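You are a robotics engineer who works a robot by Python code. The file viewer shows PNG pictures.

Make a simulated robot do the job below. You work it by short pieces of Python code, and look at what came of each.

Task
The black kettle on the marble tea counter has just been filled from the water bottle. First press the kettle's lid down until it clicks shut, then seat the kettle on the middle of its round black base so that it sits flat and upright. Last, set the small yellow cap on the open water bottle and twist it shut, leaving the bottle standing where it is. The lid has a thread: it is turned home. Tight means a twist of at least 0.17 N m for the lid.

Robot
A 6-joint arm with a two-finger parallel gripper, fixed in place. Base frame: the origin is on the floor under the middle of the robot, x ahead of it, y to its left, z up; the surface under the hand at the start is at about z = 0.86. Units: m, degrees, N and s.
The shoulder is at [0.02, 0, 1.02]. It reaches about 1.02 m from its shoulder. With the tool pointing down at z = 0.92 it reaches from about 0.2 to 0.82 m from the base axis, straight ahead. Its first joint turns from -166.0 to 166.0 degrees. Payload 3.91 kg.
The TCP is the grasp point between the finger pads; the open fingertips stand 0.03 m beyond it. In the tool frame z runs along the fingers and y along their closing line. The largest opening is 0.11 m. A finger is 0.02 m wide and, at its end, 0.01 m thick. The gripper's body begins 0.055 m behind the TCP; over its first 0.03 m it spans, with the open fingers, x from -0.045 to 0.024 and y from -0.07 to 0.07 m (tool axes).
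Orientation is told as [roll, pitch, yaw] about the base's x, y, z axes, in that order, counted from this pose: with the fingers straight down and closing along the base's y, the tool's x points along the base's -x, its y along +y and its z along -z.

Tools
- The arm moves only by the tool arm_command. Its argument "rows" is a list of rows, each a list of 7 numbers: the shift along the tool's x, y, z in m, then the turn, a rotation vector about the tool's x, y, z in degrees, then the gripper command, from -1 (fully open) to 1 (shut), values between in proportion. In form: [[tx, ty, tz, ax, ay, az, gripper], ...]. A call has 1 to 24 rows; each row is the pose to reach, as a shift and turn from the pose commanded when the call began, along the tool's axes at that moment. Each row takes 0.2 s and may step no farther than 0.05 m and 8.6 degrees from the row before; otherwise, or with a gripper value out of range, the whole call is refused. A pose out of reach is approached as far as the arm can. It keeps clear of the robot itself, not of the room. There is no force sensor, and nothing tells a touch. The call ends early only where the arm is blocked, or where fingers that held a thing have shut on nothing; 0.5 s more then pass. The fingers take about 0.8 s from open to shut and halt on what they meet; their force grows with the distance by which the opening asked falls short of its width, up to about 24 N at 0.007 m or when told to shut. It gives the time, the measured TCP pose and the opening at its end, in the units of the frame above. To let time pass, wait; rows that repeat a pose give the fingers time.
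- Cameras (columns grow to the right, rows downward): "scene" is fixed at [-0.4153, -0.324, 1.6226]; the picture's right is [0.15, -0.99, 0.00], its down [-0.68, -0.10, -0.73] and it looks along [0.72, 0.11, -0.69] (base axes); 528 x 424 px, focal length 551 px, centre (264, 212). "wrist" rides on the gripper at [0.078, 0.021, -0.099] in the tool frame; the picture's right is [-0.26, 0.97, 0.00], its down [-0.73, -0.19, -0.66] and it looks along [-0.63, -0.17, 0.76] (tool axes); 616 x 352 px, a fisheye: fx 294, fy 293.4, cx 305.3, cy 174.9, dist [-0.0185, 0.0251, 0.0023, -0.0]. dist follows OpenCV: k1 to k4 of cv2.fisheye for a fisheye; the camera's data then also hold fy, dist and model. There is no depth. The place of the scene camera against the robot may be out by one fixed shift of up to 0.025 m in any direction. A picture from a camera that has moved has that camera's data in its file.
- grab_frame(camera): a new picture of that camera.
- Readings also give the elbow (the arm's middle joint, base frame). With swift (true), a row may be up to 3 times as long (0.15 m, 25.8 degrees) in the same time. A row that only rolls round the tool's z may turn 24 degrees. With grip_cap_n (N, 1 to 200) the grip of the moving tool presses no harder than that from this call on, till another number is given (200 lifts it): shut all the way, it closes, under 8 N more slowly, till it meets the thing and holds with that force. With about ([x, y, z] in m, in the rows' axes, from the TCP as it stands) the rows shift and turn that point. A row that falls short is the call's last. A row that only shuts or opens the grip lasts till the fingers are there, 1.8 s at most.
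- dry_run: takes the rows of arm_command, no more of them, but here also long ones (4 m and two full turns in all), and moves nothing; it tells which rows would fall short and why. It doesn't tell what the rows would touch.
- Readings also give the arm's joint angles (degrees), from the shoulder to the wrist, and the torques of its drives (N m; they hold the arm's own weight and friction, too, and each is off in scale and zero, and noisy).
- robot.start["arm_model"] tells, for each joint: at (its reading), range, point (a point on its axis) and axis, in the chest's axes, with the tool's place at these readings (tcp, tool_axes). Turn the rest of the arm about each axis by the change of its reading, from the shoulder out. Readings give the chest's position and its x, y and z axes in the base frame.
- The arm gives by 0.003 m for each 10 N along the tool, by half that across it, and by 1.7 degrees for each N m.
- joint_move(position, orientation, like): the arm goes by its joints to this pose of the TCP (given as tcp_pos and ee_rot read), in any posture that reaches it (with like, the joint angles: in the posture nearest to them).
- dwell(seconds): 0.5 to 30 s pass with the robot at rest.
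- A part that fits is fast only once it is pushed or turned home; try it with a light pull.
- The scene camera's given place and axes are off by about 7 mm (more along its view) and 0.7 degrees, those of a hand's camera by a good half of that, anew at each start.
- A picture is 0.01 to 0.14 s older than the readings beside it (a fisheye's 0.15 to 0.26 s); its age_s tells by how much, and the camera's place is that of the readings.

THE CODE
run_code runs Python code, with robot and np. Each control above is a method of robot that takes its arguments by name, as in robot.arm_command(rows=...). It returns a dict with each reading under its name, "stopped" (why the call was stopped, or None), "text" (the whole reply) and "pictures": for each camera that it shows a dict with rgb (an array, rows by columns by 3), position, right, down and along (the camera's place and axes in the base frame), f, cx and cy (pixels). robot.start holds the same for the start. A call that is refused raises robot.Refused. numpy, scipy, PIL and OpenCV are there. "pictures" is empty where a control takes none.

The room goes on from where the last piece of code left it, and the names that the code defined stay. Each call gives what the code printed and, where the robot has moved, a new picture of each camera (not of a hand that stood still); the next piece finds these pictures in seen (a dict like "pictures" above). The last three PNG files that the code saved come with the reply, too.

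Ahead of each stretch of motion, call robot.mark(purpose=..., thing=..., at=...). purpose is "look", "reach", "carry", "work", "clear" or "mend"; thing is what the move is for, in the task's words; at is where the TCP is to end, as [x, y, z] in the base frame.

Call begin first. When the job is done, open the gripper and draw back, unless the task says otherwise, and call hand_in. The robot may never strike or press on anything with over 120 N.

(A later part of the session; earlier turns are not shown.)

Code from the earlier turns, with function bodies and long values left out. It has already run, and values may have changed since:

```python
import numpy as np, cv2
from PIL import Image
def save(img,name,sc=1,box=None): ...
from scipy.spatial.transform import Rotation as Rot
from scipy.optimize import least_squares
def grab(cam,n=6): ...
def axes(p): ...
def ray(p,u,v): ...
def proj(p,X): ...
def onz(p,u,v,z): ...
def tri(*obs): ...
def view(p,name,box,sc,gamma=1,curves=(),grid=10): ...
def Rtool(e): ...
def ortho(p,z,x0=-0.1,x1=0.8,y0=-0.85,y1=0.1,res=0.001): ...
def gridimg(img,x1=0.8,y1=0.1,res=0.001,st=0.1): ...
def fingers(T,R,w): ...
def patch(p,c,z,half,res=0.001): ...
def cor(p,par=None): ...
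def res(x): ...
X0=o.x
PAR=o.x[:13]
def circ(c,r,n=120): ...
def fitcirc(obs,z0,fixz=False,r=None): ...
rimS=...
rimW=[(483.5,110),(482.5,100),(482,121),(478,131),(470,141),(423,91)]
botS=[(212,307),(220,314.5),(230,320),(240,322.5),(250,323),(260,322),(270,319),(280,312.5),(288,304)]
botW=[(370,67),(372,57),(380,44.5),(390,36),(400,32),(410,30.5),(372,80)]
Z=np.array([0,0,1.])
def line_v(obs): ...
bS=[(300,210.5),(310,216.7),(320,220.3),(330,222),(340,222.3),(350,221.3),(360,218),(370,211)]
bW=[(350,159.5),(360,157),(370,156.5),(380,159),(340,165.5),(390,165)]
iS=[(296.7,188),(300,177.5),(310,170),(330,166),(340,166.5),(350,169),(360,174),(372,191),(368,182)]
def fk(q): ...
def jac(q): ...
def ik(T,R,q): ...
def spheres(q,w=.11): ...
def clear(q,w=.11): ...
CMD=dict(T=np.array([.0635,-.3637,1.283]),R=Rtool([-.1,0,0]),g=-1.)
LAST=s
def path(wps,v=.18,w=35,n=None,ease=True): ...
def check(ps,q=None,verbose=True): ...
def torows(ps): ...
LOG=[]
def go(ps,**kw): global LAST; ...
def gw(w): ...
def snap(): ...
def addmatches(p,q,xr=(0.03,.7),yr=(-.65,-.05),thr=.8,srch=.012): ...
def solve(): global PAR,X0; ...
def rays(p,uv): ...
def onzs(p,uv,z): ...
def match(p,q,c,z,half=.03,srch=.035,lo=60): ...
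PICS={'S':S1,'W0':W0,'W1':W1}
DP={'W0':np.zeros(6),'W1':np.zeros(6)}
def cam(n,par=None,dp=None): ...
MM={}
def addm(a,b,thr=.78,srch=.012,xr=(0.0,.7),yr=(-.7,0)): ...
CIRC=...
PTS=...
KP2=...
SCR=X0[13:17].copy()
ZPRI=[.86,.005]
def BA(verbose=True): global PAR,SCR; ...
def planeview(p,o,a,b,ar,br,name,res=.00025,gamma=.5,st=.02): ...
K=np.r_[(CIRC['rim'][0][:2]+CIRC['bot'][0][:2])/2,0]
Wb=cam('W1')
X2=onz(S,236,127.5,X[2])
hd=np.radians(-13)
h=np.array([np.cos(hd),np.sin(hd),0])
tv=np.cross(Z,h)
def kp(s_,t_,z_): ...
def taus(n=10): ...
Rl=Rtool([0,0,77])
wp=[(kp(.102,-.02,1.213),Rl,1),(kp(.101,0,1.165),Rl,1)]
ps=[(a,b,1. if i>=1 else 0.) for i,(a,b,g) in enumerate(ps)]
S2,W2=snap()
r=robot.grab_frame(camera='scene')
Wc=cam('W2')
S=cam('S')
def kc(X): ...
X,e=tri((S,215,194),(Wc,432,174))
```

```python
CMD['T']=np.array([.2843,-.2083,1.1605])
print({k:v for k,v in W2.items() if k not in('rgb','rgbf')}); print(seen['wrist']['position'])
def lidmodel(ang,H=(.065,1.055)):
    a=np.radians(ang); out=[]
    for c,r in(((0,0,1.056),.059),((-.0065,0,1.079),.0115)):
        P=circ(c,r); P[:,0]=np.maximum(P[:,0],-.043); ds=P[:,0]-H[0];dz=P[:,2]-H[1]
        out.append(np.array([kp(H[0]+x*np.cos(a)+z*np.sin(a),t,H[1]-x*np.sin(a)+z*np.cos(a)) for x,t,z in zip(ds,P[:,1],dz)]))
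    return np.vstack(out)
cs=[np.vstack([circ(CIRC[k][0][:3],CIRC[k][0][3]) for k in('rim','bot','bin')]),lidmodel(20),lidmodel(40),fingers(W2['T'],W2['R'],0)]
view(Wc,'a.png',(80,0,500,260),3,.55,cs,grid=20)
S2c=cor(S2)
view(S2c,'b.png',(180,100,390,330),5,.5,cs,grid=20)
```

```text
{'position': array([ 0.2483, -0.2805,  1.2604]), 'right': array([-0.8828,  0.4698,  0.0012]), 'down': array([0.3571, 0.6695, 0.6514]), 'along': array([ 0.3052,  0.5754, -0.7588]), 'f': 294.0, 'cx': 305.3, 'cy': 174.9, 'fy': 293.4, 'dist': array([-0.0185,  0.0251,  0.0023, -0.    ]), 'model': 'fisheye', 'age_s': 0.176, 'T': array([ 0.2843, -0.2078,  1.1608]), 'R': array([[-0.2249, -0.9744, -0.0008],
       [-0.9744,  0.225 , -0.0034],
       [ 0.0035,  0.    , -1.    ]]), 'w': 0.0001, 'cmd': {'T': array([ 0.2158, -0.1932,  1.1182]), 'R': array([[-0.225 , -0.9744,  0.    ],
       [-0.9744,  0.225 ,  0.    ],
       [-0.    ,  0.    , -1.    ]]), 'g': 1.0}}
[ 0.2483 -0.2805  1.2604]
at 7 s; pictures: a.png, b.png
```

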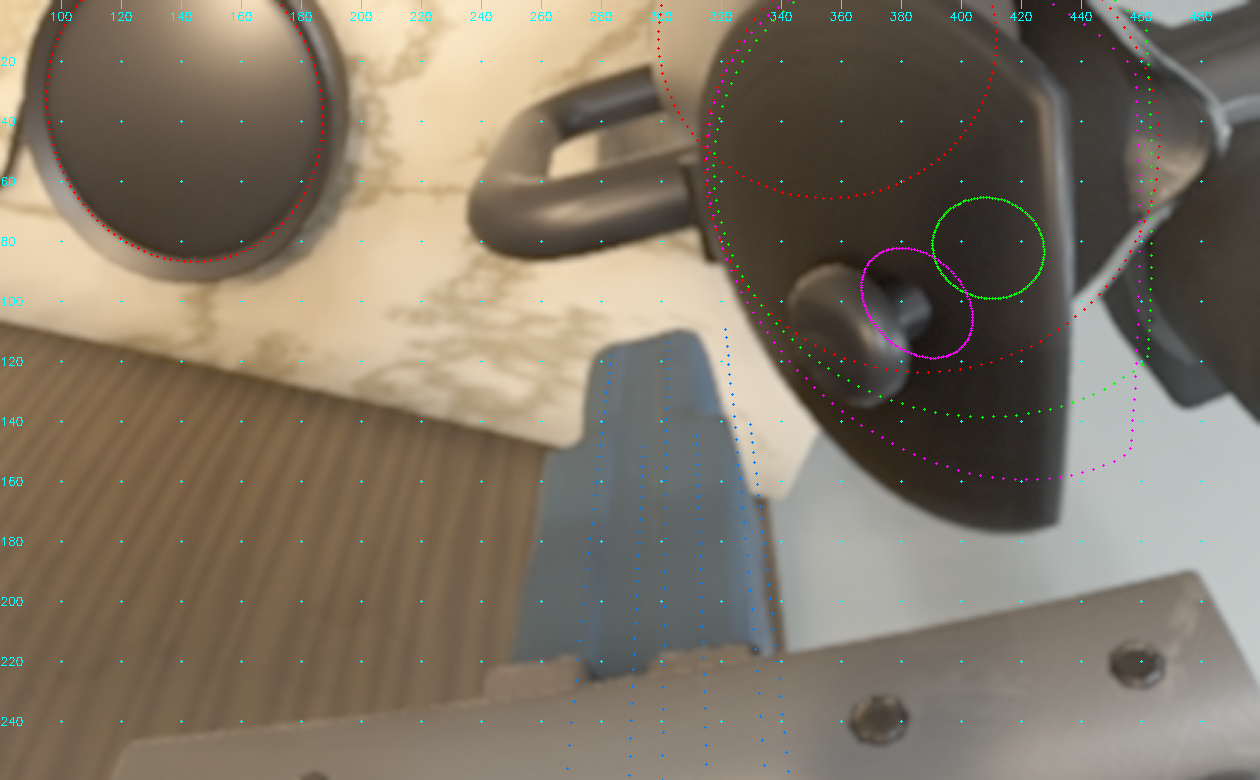

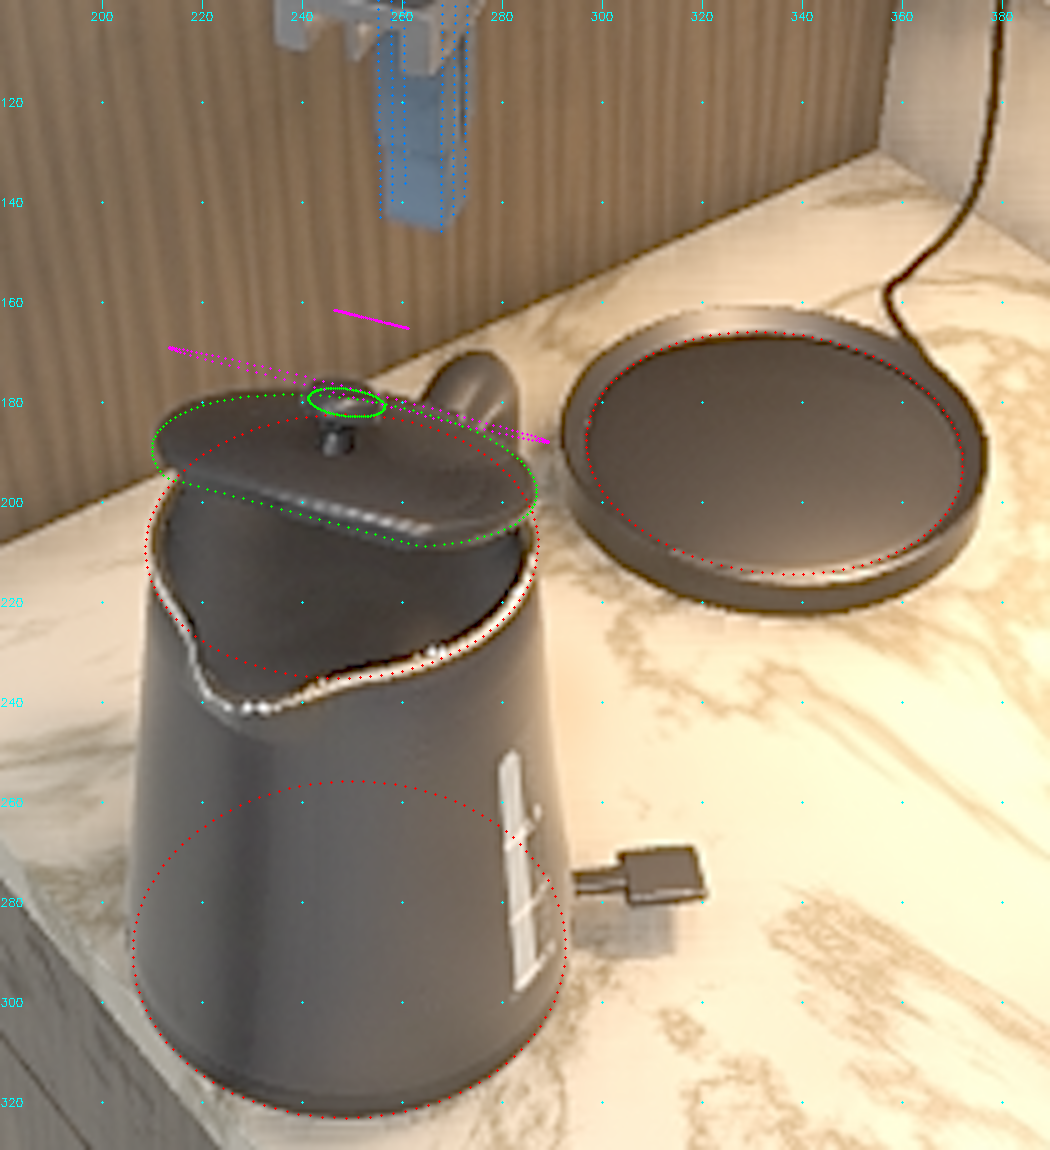

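```python
a=grab('scene',1);b=grab('wrist',1); print(a['age_s'],b['age_s'])
view(b,'a.png',(150,0,500,260),2,.55,grid=20); view(a,'b.png',(180,100,390,330),3,.5,grid=20)
def lean(al,R): return Rot.from_rotvec(tv*np.radians(al)).as_matrix()@R
def dry(ps):
    for i in range(0,len(ps),24): print(robot.dry_run(rows=torows(ps[i:i+24]))['text'])
for al in(15,20,25,30):
    Rr=lean(al,Rl); tip=kp(-.0065,0,1.078)
    ps=path([(kp(.02,0,1.118)-.03*Rr[:,2],Rr,1),(tip-.03*Rr[:,2],Rr,1)],v=.065); print(al,Rr[:,2]); check(ps); dry(ps)
```

```text
0.074 0.176
15 [-0.2522  0.0582 -0.9659]
10 rows; qmin [  38.   -4.    0.  100.   -7.   85. -116.] qmax [  40.   -2.    0.  109.   -0.   94. -114.] end [  40.   -4.    0.  109.   -7.   89. -116.] {'shelf': (0.084, 'wrist'), 'Lwall': (0.136, 'body'), 'Rwall': (0.318, 'cam'), 'back': (0.365, 'body'), 'top': (0.213, 'finger')}
every row is in reach
20 [-0.3333  0.0769 -0.9397]
10 rows; qmin [  36.   -4.    0.   99.   -8.   85. -115.] qmax [  38.    1.    0.  107.   -0.   98. -113.] end [  38.   -1.    0.  107.   -8.   92. -114.] {'shelf': (0.068, 'wrist'), 'Lwall': (0.136, 'body'), 'Rwall': (0.325, 'cam'), 'back': (0.351, 'wrist'), 'top': (0.213, 'finger')}
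every row is in reach
25 [-0.4118  0.0951 -0.9063]
10 rows; qmin [  35.   -4.    0.   98.  -10.   85. -115.] qmax [  38.    3.    0.  106.   -1.  101. -112.] end [  37.    2.    0.  106.  -10.   95. -113.] {'shelf': (0.051, 'wrist'), 'Lwall': (0.125, 'wrist'), 'Rwall': (0.332, 'cam'), 'back': (0.334, 'wrist'), 'top': (0.212, 'finger')}
every row is in reach
30 [-0.4872  0.1125 -0.866 ]
11 rows; qmin [  34.   -3.    0.   97.  -11.   85. -115.] qmax [  38.    6.    0.  104.   -1.  105. -111.] end [  36.    5.    0.  104.  -11.   99. -112.] {'shelf': (0.037, 'wrist'), 'Lwall': (0.116, 'wrist'), 'Rwall': (0.338, 'cam'), 'back': (0.319, 'wrist'), 'top': (0.211, 'finger')}
every row is in reach
at 7 s; pictures: scene, wrist, a.png, b.png
```

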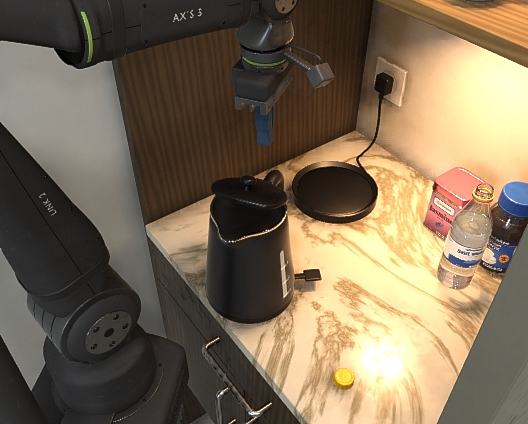

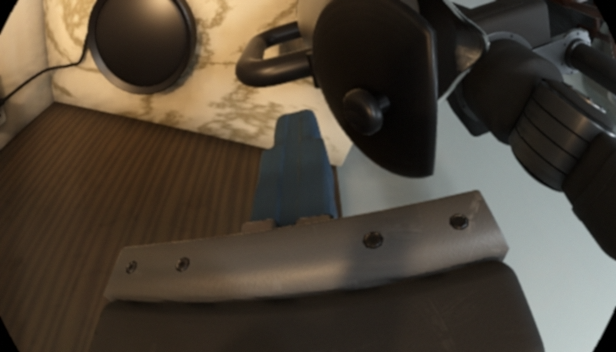

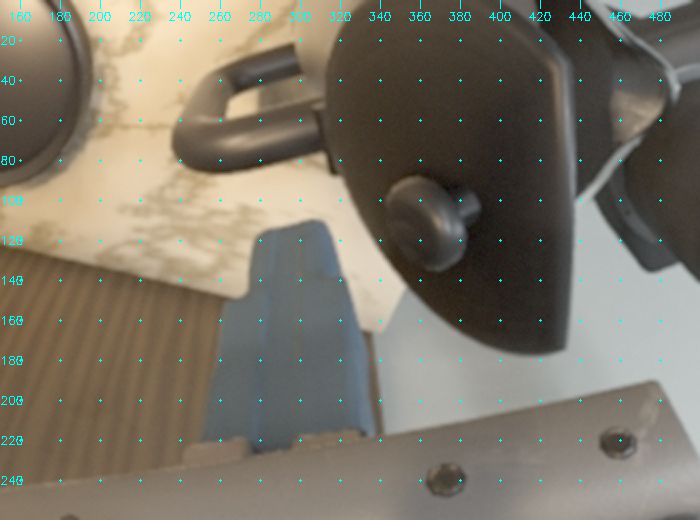

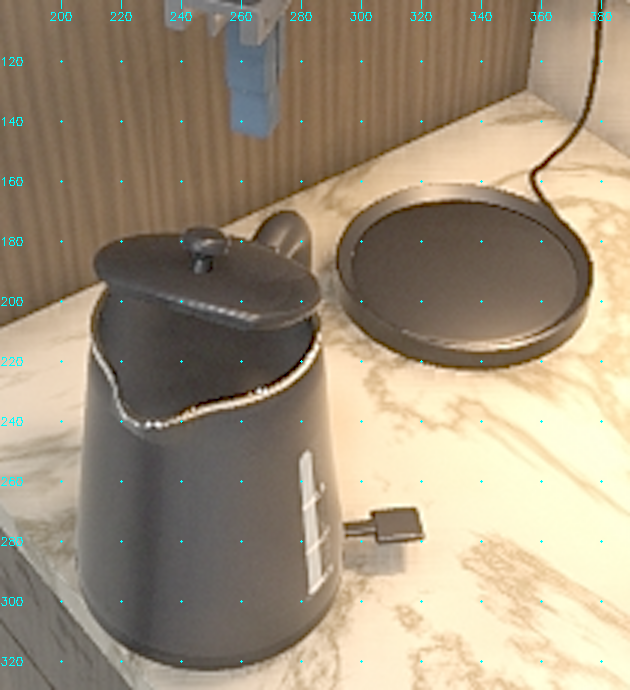

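```python
def go(ps,**kw):
    global LAST
    for i in range(0,len(ps),24):
        t=robot.dry_run(rows=torows(ps[i:i+24]))['text']
        if 'every row is in reach' not in t: print('DRY',t); return None
    for i in range(0,len(ps),24):
        c=ps[i:i+24]; r=robot.arm_command(rows=torows(c),**kw); LAST=r
        CMD.update(T=np.array(c[-1][0]),R=np.array(c[-1][1]),g=float(c[-1][2]))
        LOG.append((dict(CMD),r))
        e=np.array(r['tcp_pos'])-CMD['T']; er=Rot.from_matrix(Rtool(r['ee_rot'])@CMD['R'].T).as_rotvec(degrees=True)
        print('t',r['time'],r['tcp_pos'],r['ee_rot'],'w',r['width'],'err mm',(e*1e3).round(1),'deg',er.round(2),'\n  q',r['joint angles'],'tau',r['joint torques'])
        ex=[k for k in r if k not in('stopped','text','time','tcp_pos','ee_rot','width','joint angles','joint torques','elbow','chest position','chest axes','pictures')]
        for k in ex: print('  !',k,r[k])
        if r['stopped'] or any('reach' in k or 'block' in k for k in ex): print('STOPPED',r['text']); break
    return r
Rr=lean(20,Rl)
ps=path([(kp(.015,0,1.122)-.03*Rr[:,2],Rr,1),(kp(-.011,0,1.096)-.03*Rr[:,2],Rr,1)],v=.07)
robot.mark(purpose='work',thing="kettle's lid",at=ps[-1][0].tolist())
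go(ps)
S3,W3=snap(); PICS['W3']=W3; DP['W3']=np.zeros(6)
cs=[np.vstack([circ(CIRC[k][0][:3],CIRC[k][0][3]) for k in('rim','bot','bin')]),lidmodel(0)]
view(cam('W3'),'a.png',(120,0,560,260),3,.5,cs,grid=20)
view(cor(S3),'b.png',(195,140,305,260),9,.5,grid=10)
```

```text
t 8.6 [0.215, -0.1934, 1.1247] [20.4, 0.1, 77.1] w 0.0001 err mm [ 0.  -0.4  0.5] deg [-0.01  0.41  0.1 ] 
  q [38.3, -2.1, 0.0, 105.5, -8.6, 94.9, -114.7] tau [0.36, -7.24, -0.14, -9.25, -0.25, 0.26, 0.0]
  ! joints allow a turn about the tool's z of [280.0, -50.0]
at 9 s; pictures: scene, wrist, a.png, b.png
```

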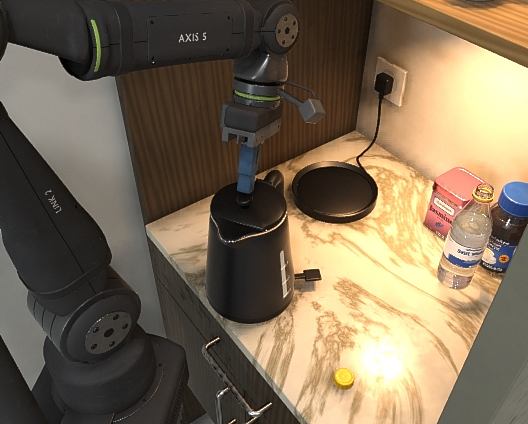

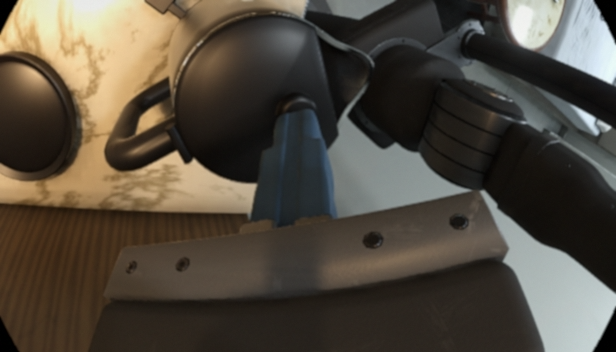

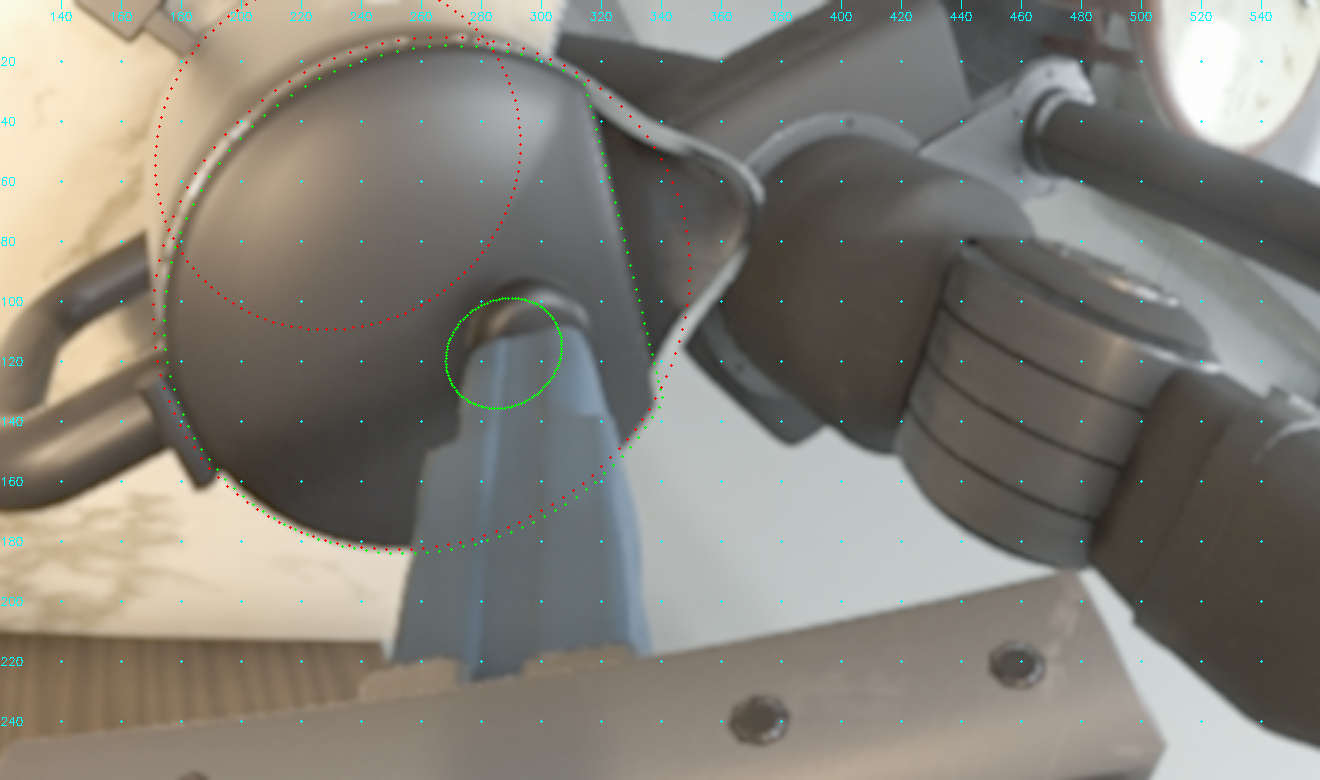

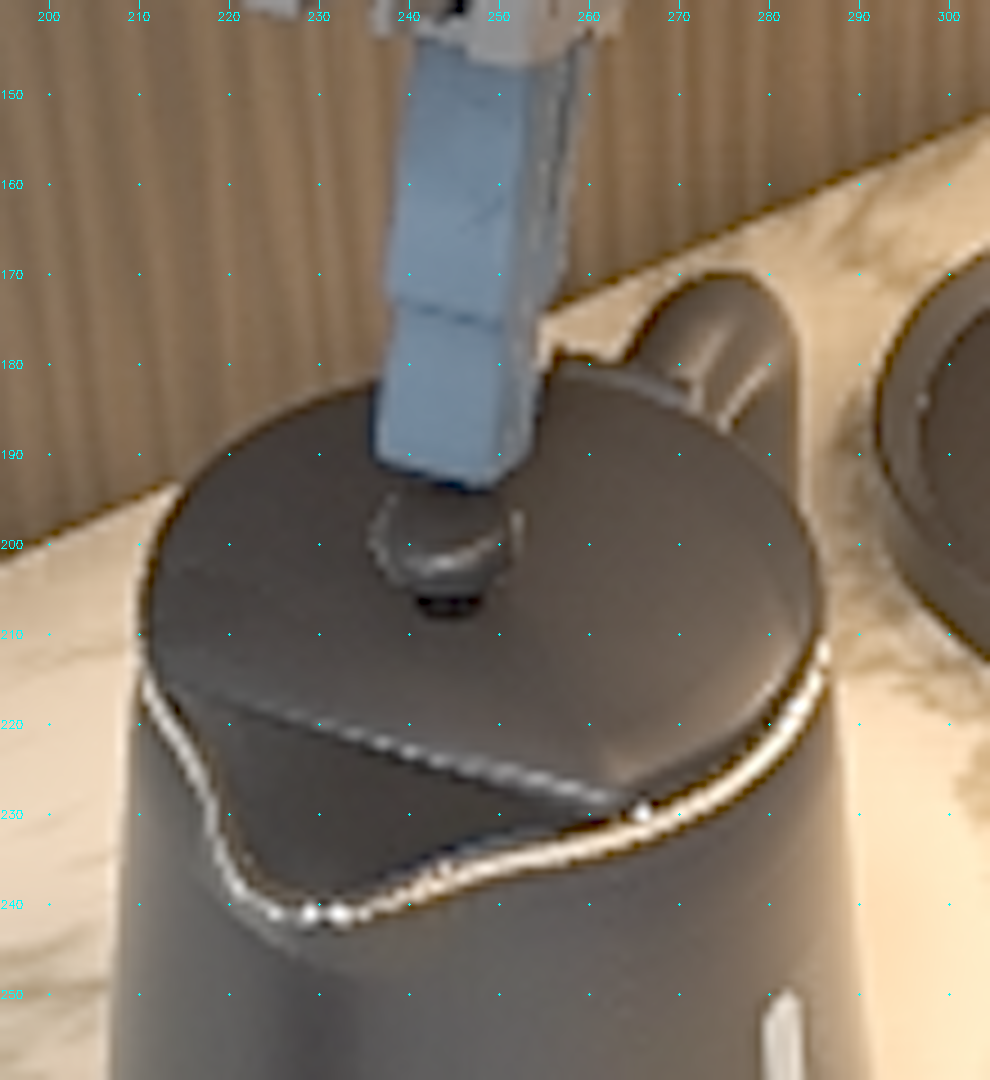

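```python
X,e=tri((cor(S3),244.3,199.3),(cam('W3'),295,111)); print(kc(X),e)
ref=LAST
def force(r,ref):
    J=jac(r['joint angles']); dt=np.array(r['joint torques'])-np.array(ref['joint torques'])
    F=np.linalg.lstsq(J[:3].T,dt,rcond=None)[0]; return F
ps=path([(kp(-.015,0,1.0755)-.03*Rr[:,2],Rr,1)],v=.025)
robot.mark(purpose='work',thing="kettle's lid",at=ps[-1][0].tolist())
go(ps); print(force(LAST,ref))
S4,W4=snap(); PICS['W4']=W4; DP['W4']=np.zeros(6)
view(cam('W4'),'a.png',(120,0,560,260),3,.5,cs,grid=20)
view(cor(S4),'b.png',(195,140,305,260),9,.5,grid=10)
```

```text
[-0.012  -0.0006  1.0778] [0.0009, 0.0009]
t 10.2 [0.2127, -0.1948, 1.1164] [20.2, 0.0, 77.1] w 0.0001 err mm [ 1.6 -2.7 12.7] deg [0.04 0.19 0.1 ] 
  q [38.6, -1.8, 0.0, 106.6, -8.7, 93.5, -114.9] tau [0.16, 2.9, -0.29, 3.38, 0.75, -2.37, 0.09]
  ! joints allow a turn about the tool's z of [280.0, -50.0]
[ -0.6294   0.8259 -38.5165]
at 10 s; pictures: scene, wrist, a.png, b.png
```

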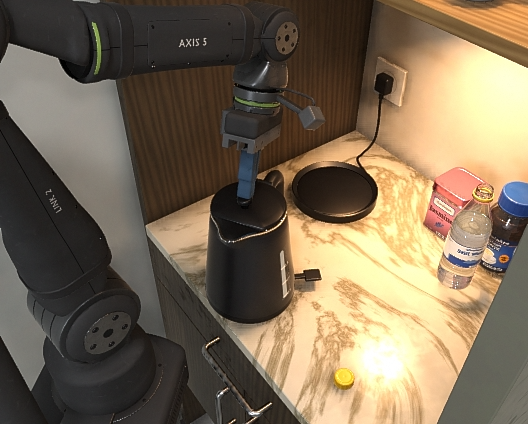

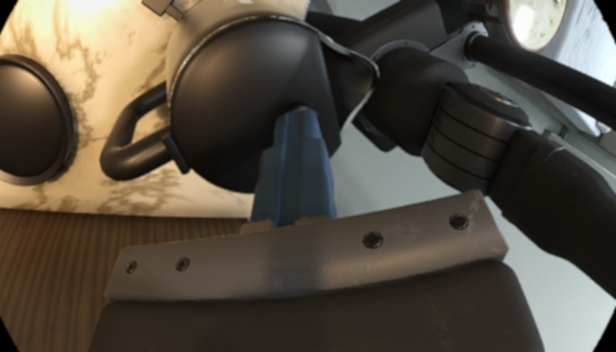

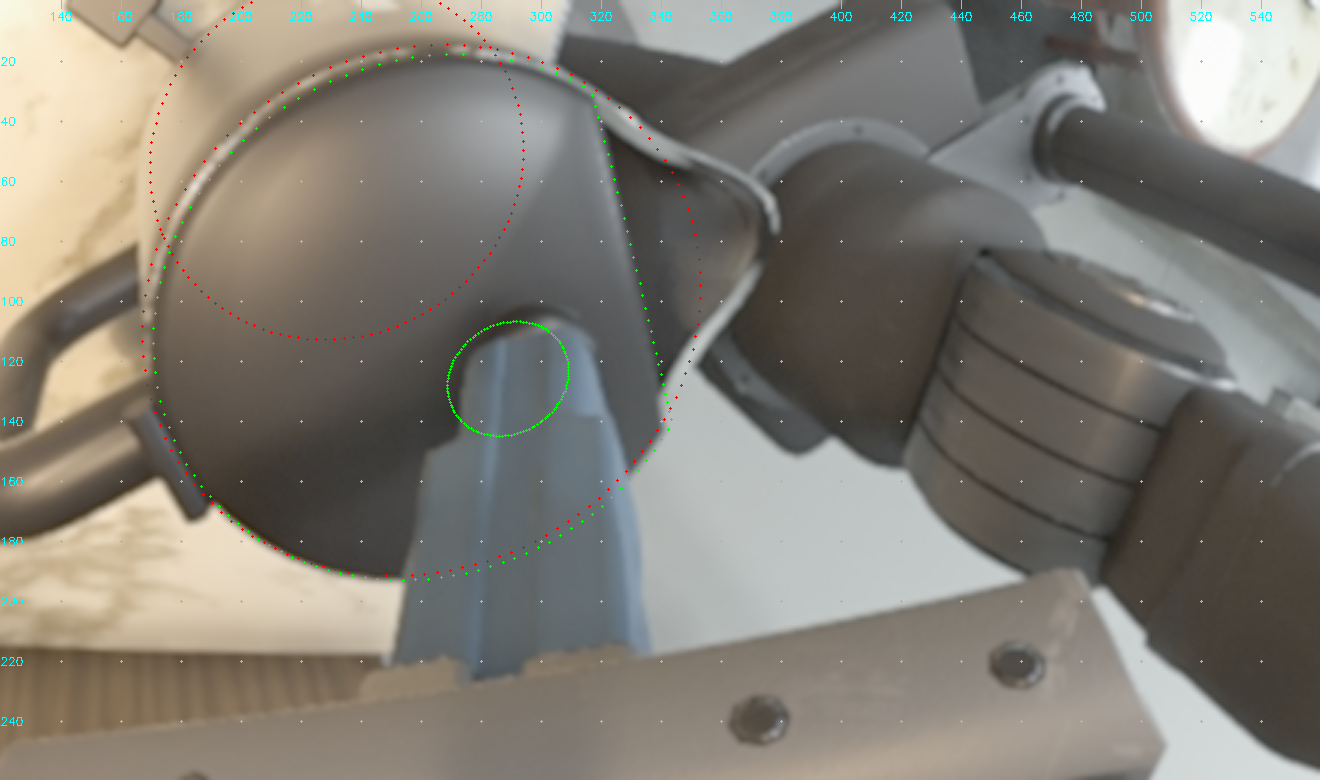

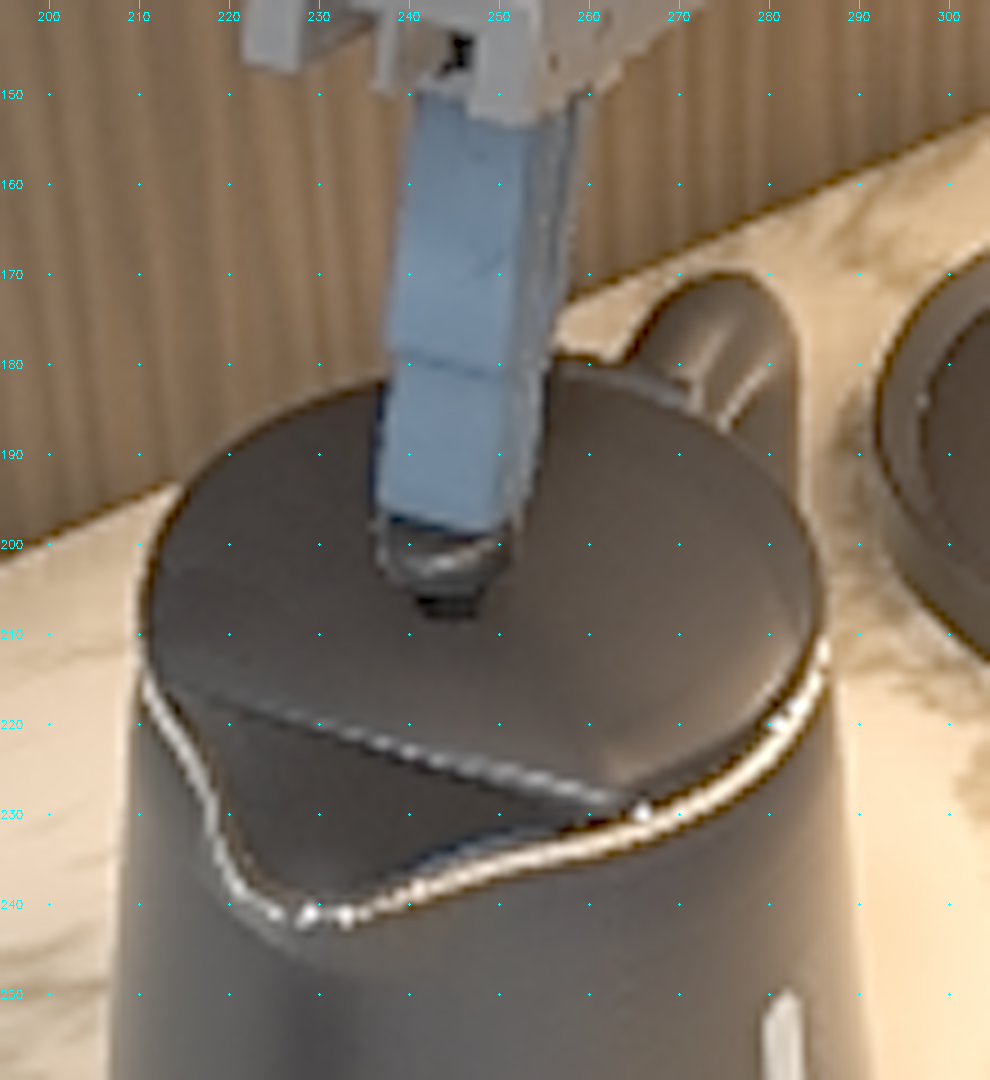

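```python
addm('W1','W2');addm('W1','W3');addm('W2','W3');addm('W3','W4')
def edgefit(p,c,r,angs,pol=1,rng=3,ch=None):
    """sub-pixel edge points near a projected circle; pol +1: brighter outside"""
    im=np.log(p['rgbf'].mean(2)+15).astype(np.float32) if ch is None else ch
    im=p['rgbf'].mean(2).astype(np.float32) if ch is None else ch
    out=[]
    for a in np.radians(angs):
        n=np.array([np.cos(a),np.sin(a),0]); p0=proj(p,c+r*n)[0]; tg=proj(p,c+r*n+1e-4*np.cross(Z,n))[0]-p0; d=np.array([tg[1],-tg[0]]); d/=np.linalg.norm(d)
        if d@(proj(p,c+(r+.001)*n)[0]-p0)<0: d=-d
        ts=np.arange(-rng-1,rng+1.01,.1); P=(p0+ts[:,None]*d).astype(np.float32)
        if P.min()<1 or P[:,0].max()>im.shape[1]-2 or P[:,1].max()>im.shape[0]-2: continue
        v=cv2.remap(im,P[None,:,0],P[None,:,1],cv2.INTER_CUBIC)[0]; g=(v[20:]-v[:-20])*pol; i=g.argmax()
        if 0<i<len(g)-1: out.append(tuple(P[i+10]))
    return out
for n in('W2','W3'):
    c=CIRC['bin'][0]; CIRC['bin'][1][n]=edgefit(cam(n),c[:3],c[3],np.arange(-30,60,12))
    c=CIRC['bbot'][0]; CIRC['bbot'][1][n]=edgefit(cam(n),c[:3],c[3],np.arange(130,220,15))
    for k in('bin','bbot'):
        if not CIRC[k][1][n]: del CIRC[k][1][n]
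KP2+=[('S','W3',[0,.007,.03],(242.5,192),1),('S','W2',[0,.007,.03],(262.5,144.8),1)]
BA()
K=np.r_[(CIRC['rim'][0][:2]+CIRC['bot'][0][:2])/2,0]
planeview(cam('W2'),K+1.031*Z,h,tv,(.03,.16),(-.05,.05),'a.png',res=.00015,st=.01)
planeview(cam('W3'),K+1.031*Z,h,tv,(.03,.16),(-.05,.05),'b.png',res=.00015,st=.01)
planeview(cor(S3),K+1.031*Z,h,tv,(.03,.16),(-.05,.05),'c.png',res=.00015,st=.01)
```

```text
W1 W2 6 [-0.0001 -0.0022] [0.0011 0.0012]
W1 W3 6 [-0.0005 -0.0008] [0.0008 0.0012]
W2 W3 none
W3 W4 7 [0.0008 0.0004] [0.0005 0.0008]
rim [ 0.2166 -0.1936  1.0513  0.0609] [0.001  0.0009 0.0016 0.0004]
bot [ 0.2148 -0.1935  0.8599  0.0773] [0.0014 0.0011 0.003  0.0011]
bin [ 0.4946 -0.3275  0.8746  0.0791] [0.0031 0.0014 0.0033 0.001 ]
btop [ 0.4968 -0.3268  0.8771  0.0904] [0.0036 0.0015 0.0036 0.0007]
bbot [ 0.4939 -0.327   0.8614  0.0887] [0.0028 0.0014 0.0023 0.0019]
spout [ 0.138  -0.1767  1.0552] [0.0011 0.0015 0.0021]
switch [ 0.2452 -0.3026  0.8806] [0.0018 0.0013 0.0036]
[ 0.0073  0.0125  0.0035 -0.0115 -0.0029  0.0031  0.0009  0.0008 -0.0024
  0.0016 -0.0023  0.0031  0.8553] [0.0024 0.0018 0.0021 0.0017 0.0025 0.0026 0.0004 0.0006 0.001  0.0022
 0.0026 0.0024 0.002 ]
{('S', 'W0'): 0.7, ('S', 'W1'): 0.3, ('W0', 'W1'): 0.9, ('W1', 'W2'): 0.8, ('W1', 'W3'): 0.9, ('W3', 'W4'): 0.7, 'kp': 0.8, 'scr': 0.2, ('rim', 'S'): 0.8, ('rim', 'W0'): 1.1, ('rim', 'W1'): 1.4, ('bot', 'S'): 0.2, ('bot', 'W0'): 0.5, ('bot', 'W1'): 0.9, ('bin', 'S'): 0.3, ('bin', 'W1'): 0.5, ('bin', 'W2'): 0.3, ('bin', 'W3'): 0.3, ('btop', 'S'): 0.8, ('btop', 'W1'): 0.6, ('bbot', 'S'): 0.5, ('bbot', 'W0'): 1.2, ('bbot', 'W1'): 0.8, ('bbot', 'W2'): 0.3, ('bbot', 'W3'): 0.5, 'spout': 0.7, 'switch': 0.3, 'pri': 0.7, 'W0': 0.5, 'W1': 0.6, 'W2': 0.5, 'W3': 0.4, 'W4': 0.2}
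at 10 s; pictures: a.png, b.png, c.png
```

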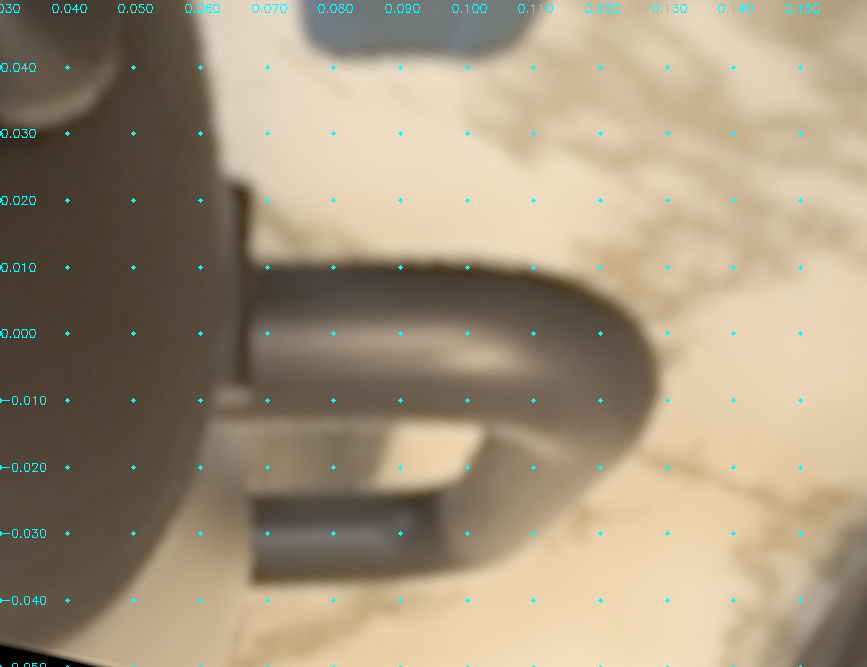

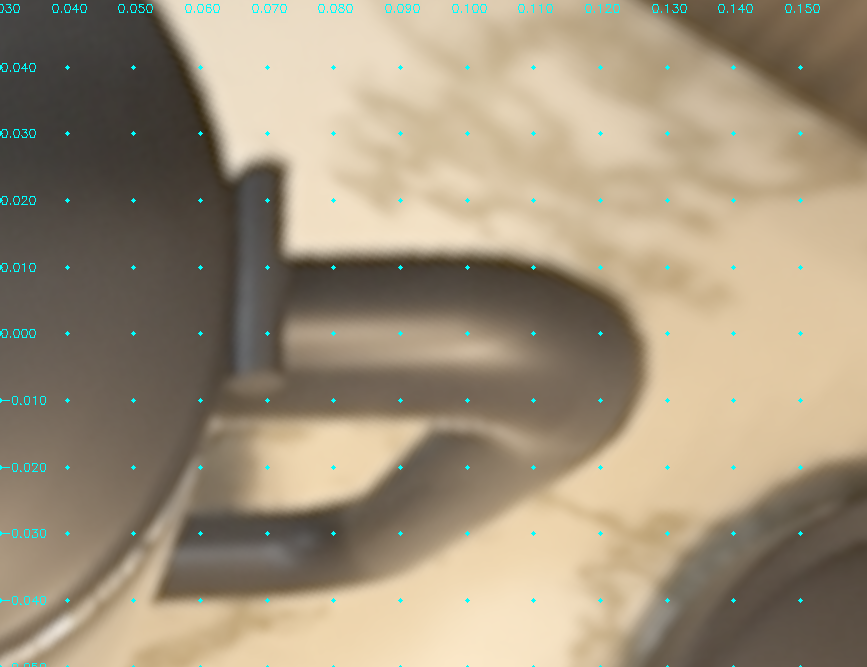

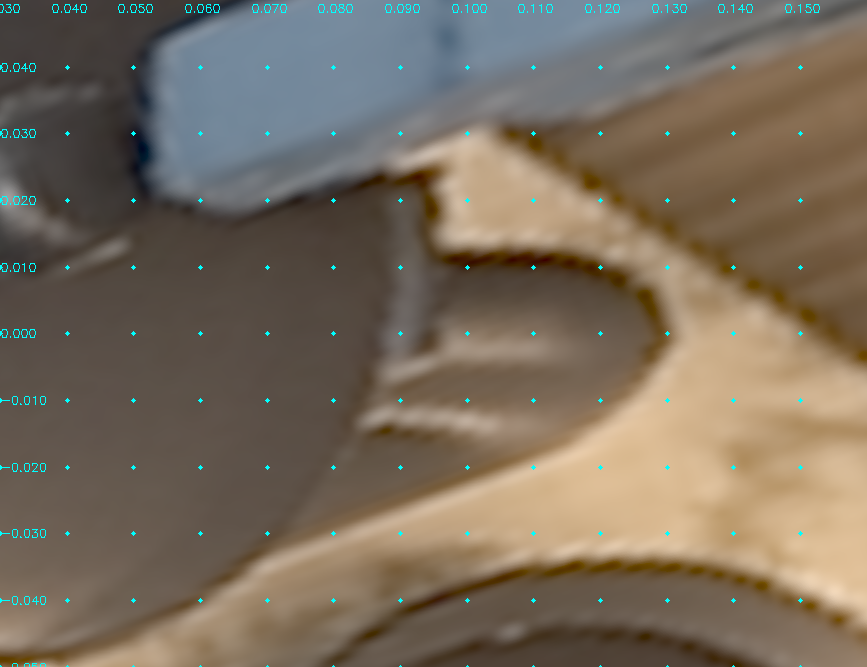

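```python
# silhouette radius of the body by height
Sx=cor(S3); g=Sx['rgbf'].mean(2).astype(np.float32)
dv=K-Sx['position']; dv[2]=0; D=np.linalg.norm(dv); dv/=D; lat=np.cross(Z,dv)
for z in(.88,.91,.94,.97,1.0,1.03):
    o_=[]
    for sg in(1,-1):
        rs=np.arange(.05,.09,.0002); uv=proj(Sx,K+z*Z+sg*rs[:,None]*lat).astype(np.float32); v=cv2.remap(g,uv[None,:,0],uv[None,:,1],cv2.INTER_CUBIC)[0]; gr=v[12:]-v[:-12]; o_.append(rs[gr.argmax()+6])
    print(z,np.round(o_,4))
def spheres(q,w=.11):
    T,R,P,A=fk(q); L=[]
    for a in np.linspace(0,1,17): L.append(('fore',P[3]+(P[5]-P[3])*a,.06-.015*a))
    L.append(('wrist',P[5],.046))
    for z in(-.17,-.14,-.12): L.append(('flange',T+R@[0,0,z],.042))
    for y in(-.05,-.025,0,.025,.05):
        for x in(-.025,.005):
            for z in(-.073,-.10): L.append(('body',T+R@[x,y,z],.023))
    L.append(('cam',T+R@[.087,.025,-.112],.027)); L.append(('cam',T+R@[.06,.012,-.135],.015))
    for sg in(-1,1):
        for z in np.linspace(-.05,.022,6): L.append(('finger',T+R@[0,sg*(w/2+.005),z],.009))
    return L
def sphview(p,q):
    out=[]
    for n,c,r in spheres(q):
        if n in('fore','wrist','flange'):
            d=c-p['position'];d/=np.linalg.norm(d);a=np.cross(d,Z);a/=np.linalg.norm(a);b=np.cross(d,a);t=np.linspace(0,6.28,40)
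            out.append(c+r*(np.cos(t)[:,None]*a+np.sin(t)[:,None]*b))
    return np.vstack(out)
view(cor(S4),'a.png',(0,0,400,200),3,.6,[sphview(cor(S4),LAST['joint angles'])],grid=50)
Rg=lean(20,Rtool([0,0,-13])); Tg=kp(.0678,-.0005,.977)-.01*Rg[:,0]-.03*Rg[:,2]; print(kc(Tg))
wp=[(kp(.008,0,1.134),lean(20,Rtool([0,0,68])),1),(kp(.06,0,1.13),lean(20,Rtool([0,0,25])),gw(.04)),(kp(.097,-.0005,1.085),Rg,gw(.052))]
ps=path(wp,v=.09,w=38); Q=check(ps); dry(ps)
B=np.r_[CIRC['bin'][0][:2],0]
def kpose(c,ang,dz):
    Rz=Rot.from_euler('z',ang,degrees=True).as_matrix(); return (np.r_[c[0],c[1],dz]+Rz@(Tg-K),Rz@Rg,1.)
sv=dict(CMD); CMD.update(T=Tg,R=Rg)
carry=path([kpose(K,0,.03),kpose([.33,-.275],-55,.045),kpose([.44,-.315],-115,.045),kpose(B,-150,.042)],v=.09,w=30); CMD.update(sv)
Q=check(carry,Q[-1]); dry(carry[::2]+carry[-1:])
```

```text
0.88 [0.077  0.0568]
0.91 [0.0736 0.0544]
0.94 [0.0714 0.0518]
0.97 [0.068  0.0676]
1.0 [0.0654 0.065 ]
1.03 [0.0552 0.0554]
[ 0.0875 -0.0005  1.0018]
15 rows; qmin [  33.   -2.    0.   97.   -9.   90. -114.] qmax [ 39.  12.   0. 108.  -7.  96. -19.] end [ 33.  12.   0.  97.  -7.  90. -19.] {'shelf': (0.033, 'wrist'), 'Lwall': (0.097, 'body'), 'Rwall': (0.321, 'cam'), 'back': (0.303, 'wrist'), 'top': (0.193, 'finger')}
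every row is in reach
30 rows; qmin [ 33.  14.   0.  77.  -7.  61. -18.] qmax [ 54.  32.   0. 105.  22.  90. 105.] end [ 49.  23.   0.  90.  21.  61. 105.] {'shelf': (0.0, 'fore'), 'Lwall': (0.102, 'body'), 'Rwall': (0.285, 'wrist'), 'back': (0.151, 'body'), 'top': (0.114, 'finger')}
would fall short: row 11, 12, 13, 14, 15, 16 (row 11: joint 6 at its end (1 is at the shoulder); short by 0.002 m and 114.0 degrees; another posture of the arm reaches the last pose)
at 10 s; pictures: scene, wrist, a.png
```

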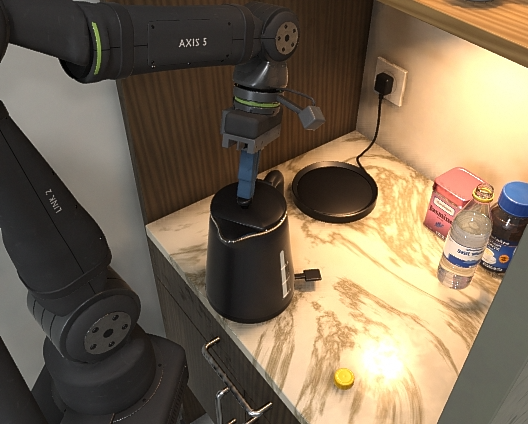

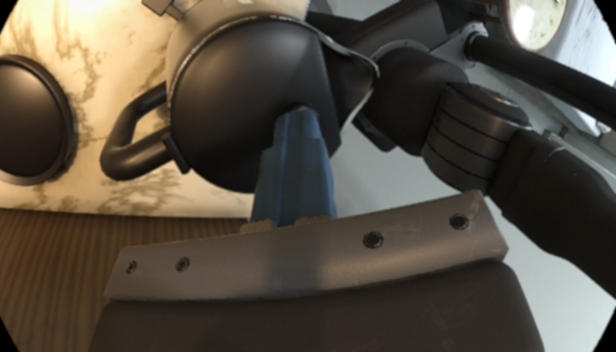

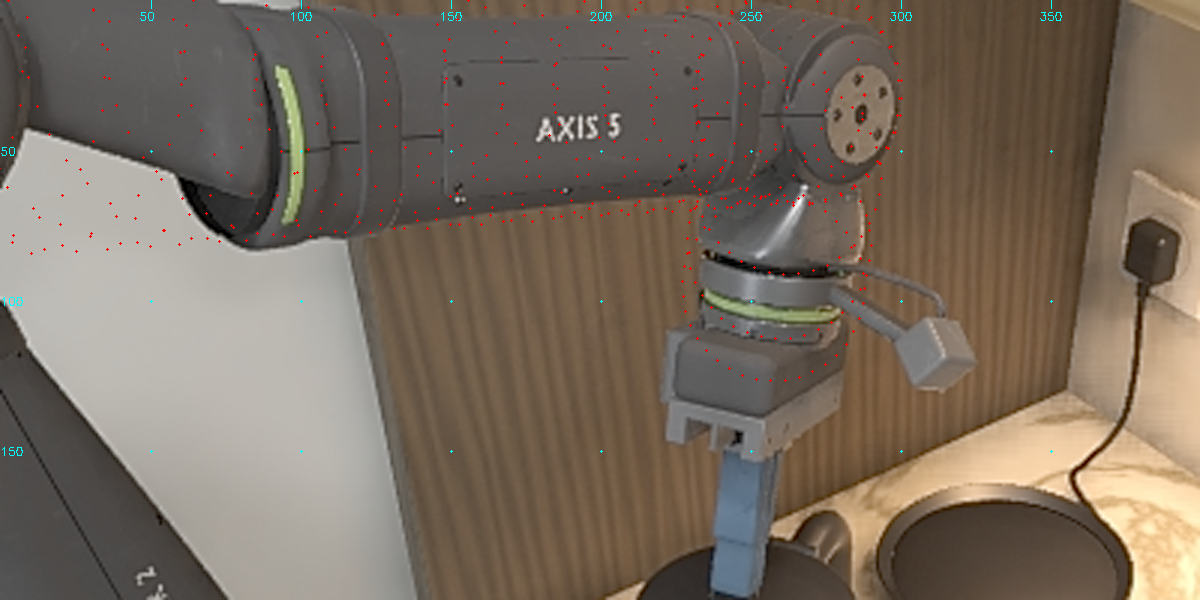

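```python
def spheres(q,w=.11):
    T,R,P,A=fk(q); L=[]
    for a in np.linspace(0,1,15): L.append(('fore',P[4]+(P[5]-P[4])*a,.054-.014*a))
    for a in np.linspace(0,1,5): L.append(('fore',P[3]+(P[4]-P[3])*a,.06))
    for a in(-.018,0,.018): L.append(('wrist',P[5]+a*A[5],.042))
    for z in(-.17,-.14,-.12): L.append(('flange',T+R@[0,0,z],.04))
    for y in(-.05,-.025,0,.025,.05):
        for x in(-.025,.005):
            for z in(-.073,-.10): L.append(('body',T+R@[x,y,z],.023))
    L.append(('cam',T+R@[.087,.025,-.112],.027)); L.append(('cam',T+R@[.06,.012,-.135],.015))
    for sg in(-1,1):
        for z in np.linspace(-.05,.022,6): L.append(('finger',T+R@[0,sg*(w/2+.005),z],.009))
    return L
ps=path(wp+[(Tg,Rg,gw(.052))],v=.09,w=38); check(ps)
robot.mark(purpose='reach',thing="black kettle",at=Tg.tolist())
go(ps)
S5,W5=snap(); PICS['W5']=W5; DP['W5']=np.zeros(6)
view(cam('W5'),'a.png',(120,0,500,260),3,.5,cs,grid=20)
view(cor(S5),'b.png',(160,20,390,330),4,.5,[sphview(cor(S5),LAST['joint angles'])],grid=20)
```

```text
20 rows; qmin [  33.   -2.    0.   96.   -9.   77. -114.] qmax [ 39.  17.   0. 108.  -7.  96. -18.] end [ 33.  17.   0. 105.  -7.  77. -18.] {'shelf': (0.03, 'wrist'), 'Lwall': (0.097, 'wrist'), 'Rwall': (0.321, 'cam'), 'back': (0.302, 'wrist'), 'top': (0.11, 'finger')}
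t 14.6 [0.2994, -0.2137, 1.0005] [0.2, 20.1, -13.1] w 0.053 err mm [-1.4 -0.  -1.3] deg [ 0.21  0.05 -0.17] 
  q [33.4, 17.1, 0.0, 105.0, -7.0, 77.1, -17.6] tau [0.07, -13.99, -0.34, -7.38, -0.14, 0.24, 0.01]
  ! joints allow a turn about the tool's z of [190.0, -150.0]
at 15 s; pictures: scene, wrist, a.png, b.png
```

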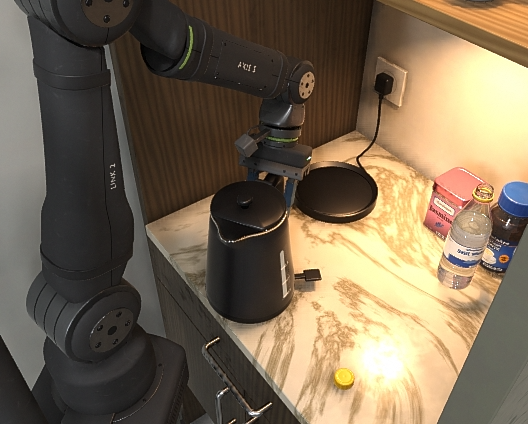

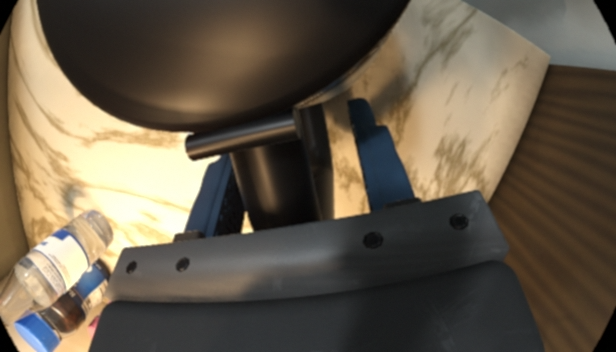

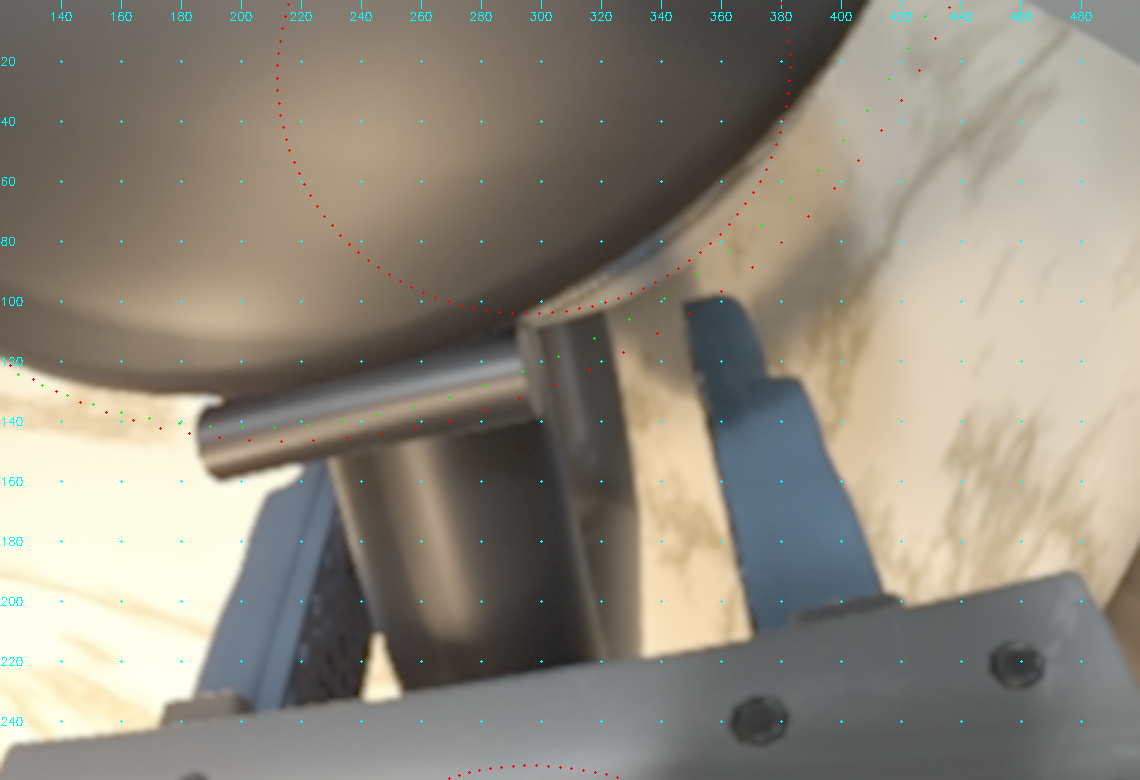

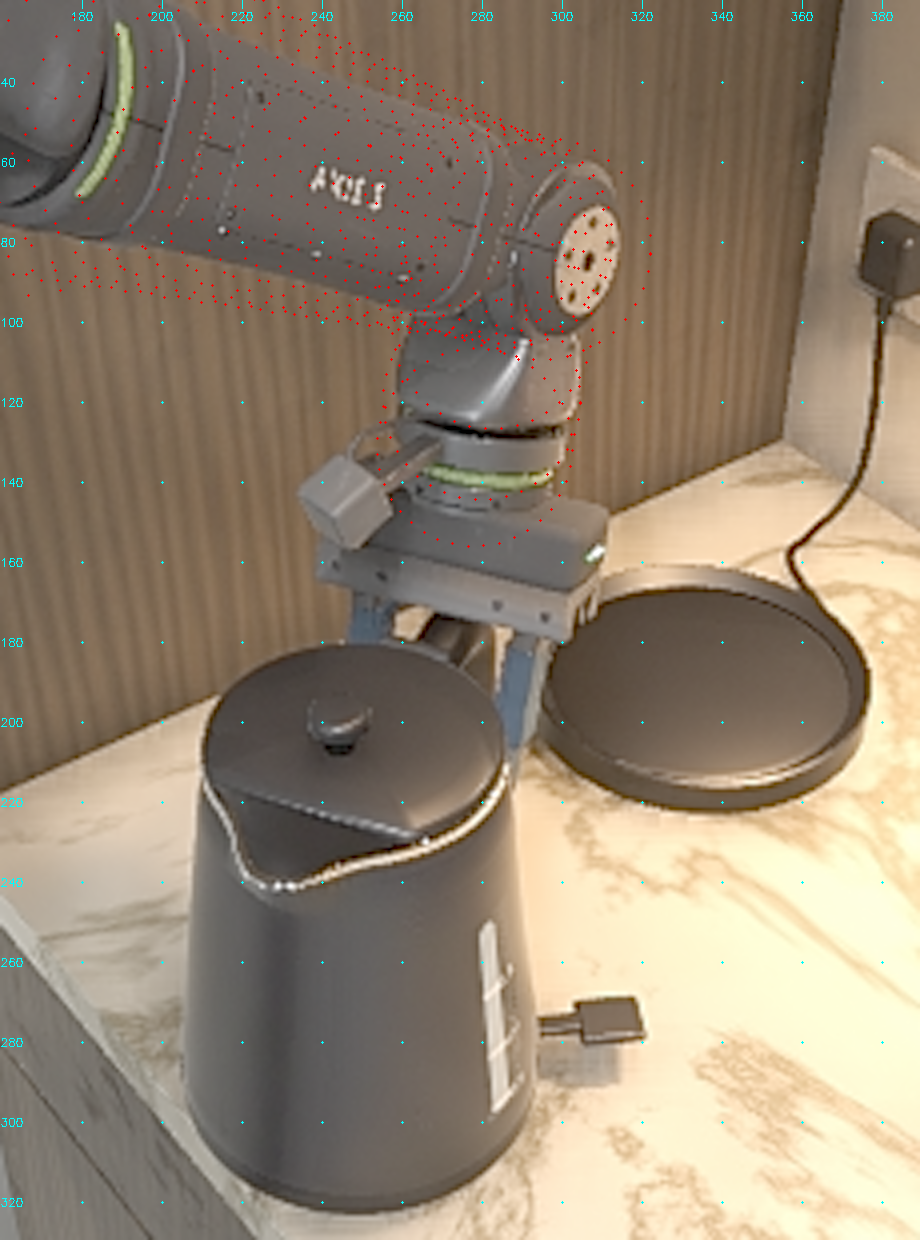

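```python
Wc=cam('W5')
print('hinge ends',kc(onz(Wc,190,147,1.053)),kc(onz(Wc,296,125,1.053)))
print('bar',kc(onz(Wc,237,180,1.033)),kc(onz(Wc,311,180,1.031)))
ref=LAST
robot.mark(purpose='reach',thing="black kettle",at=Tg.tolist())
Tg=Tg-.001*h
go([(Tg,Rg,0.8),(Tg,Rg,1.),(Tg,Rg,1.)])
S6,W6=snap()
print(force(LAST,ref))
```

```text
hinge ends [ 0.0579 -0.0201  1.053 ] [0.0592 0.0096 1.053 ]
bar [ 0.0765 -0.0185  1.033 ] [0.0825 0.0062 1.031 ]
t 15.8 [0.2985, -0.214, 1.0002] [0.1, 20.1, -13.2] w 0.024 err mm [-1.4 -0.5 -1.6] deg [ 0.11  0.08 -0.23] 
  q [33.5, 16.9, 0.0, 105.1, -7.0, 77.1, -17.6] tau [0.39, -13.64, -0.33, -7.55, -0.21, 0.33, 0.0]
  ! joints allow a turn about the tool's z of [190.0, -150.0]
[-0.0127 -0.977  -0.6724]
at 16 s; pictures: scene, wrist
```

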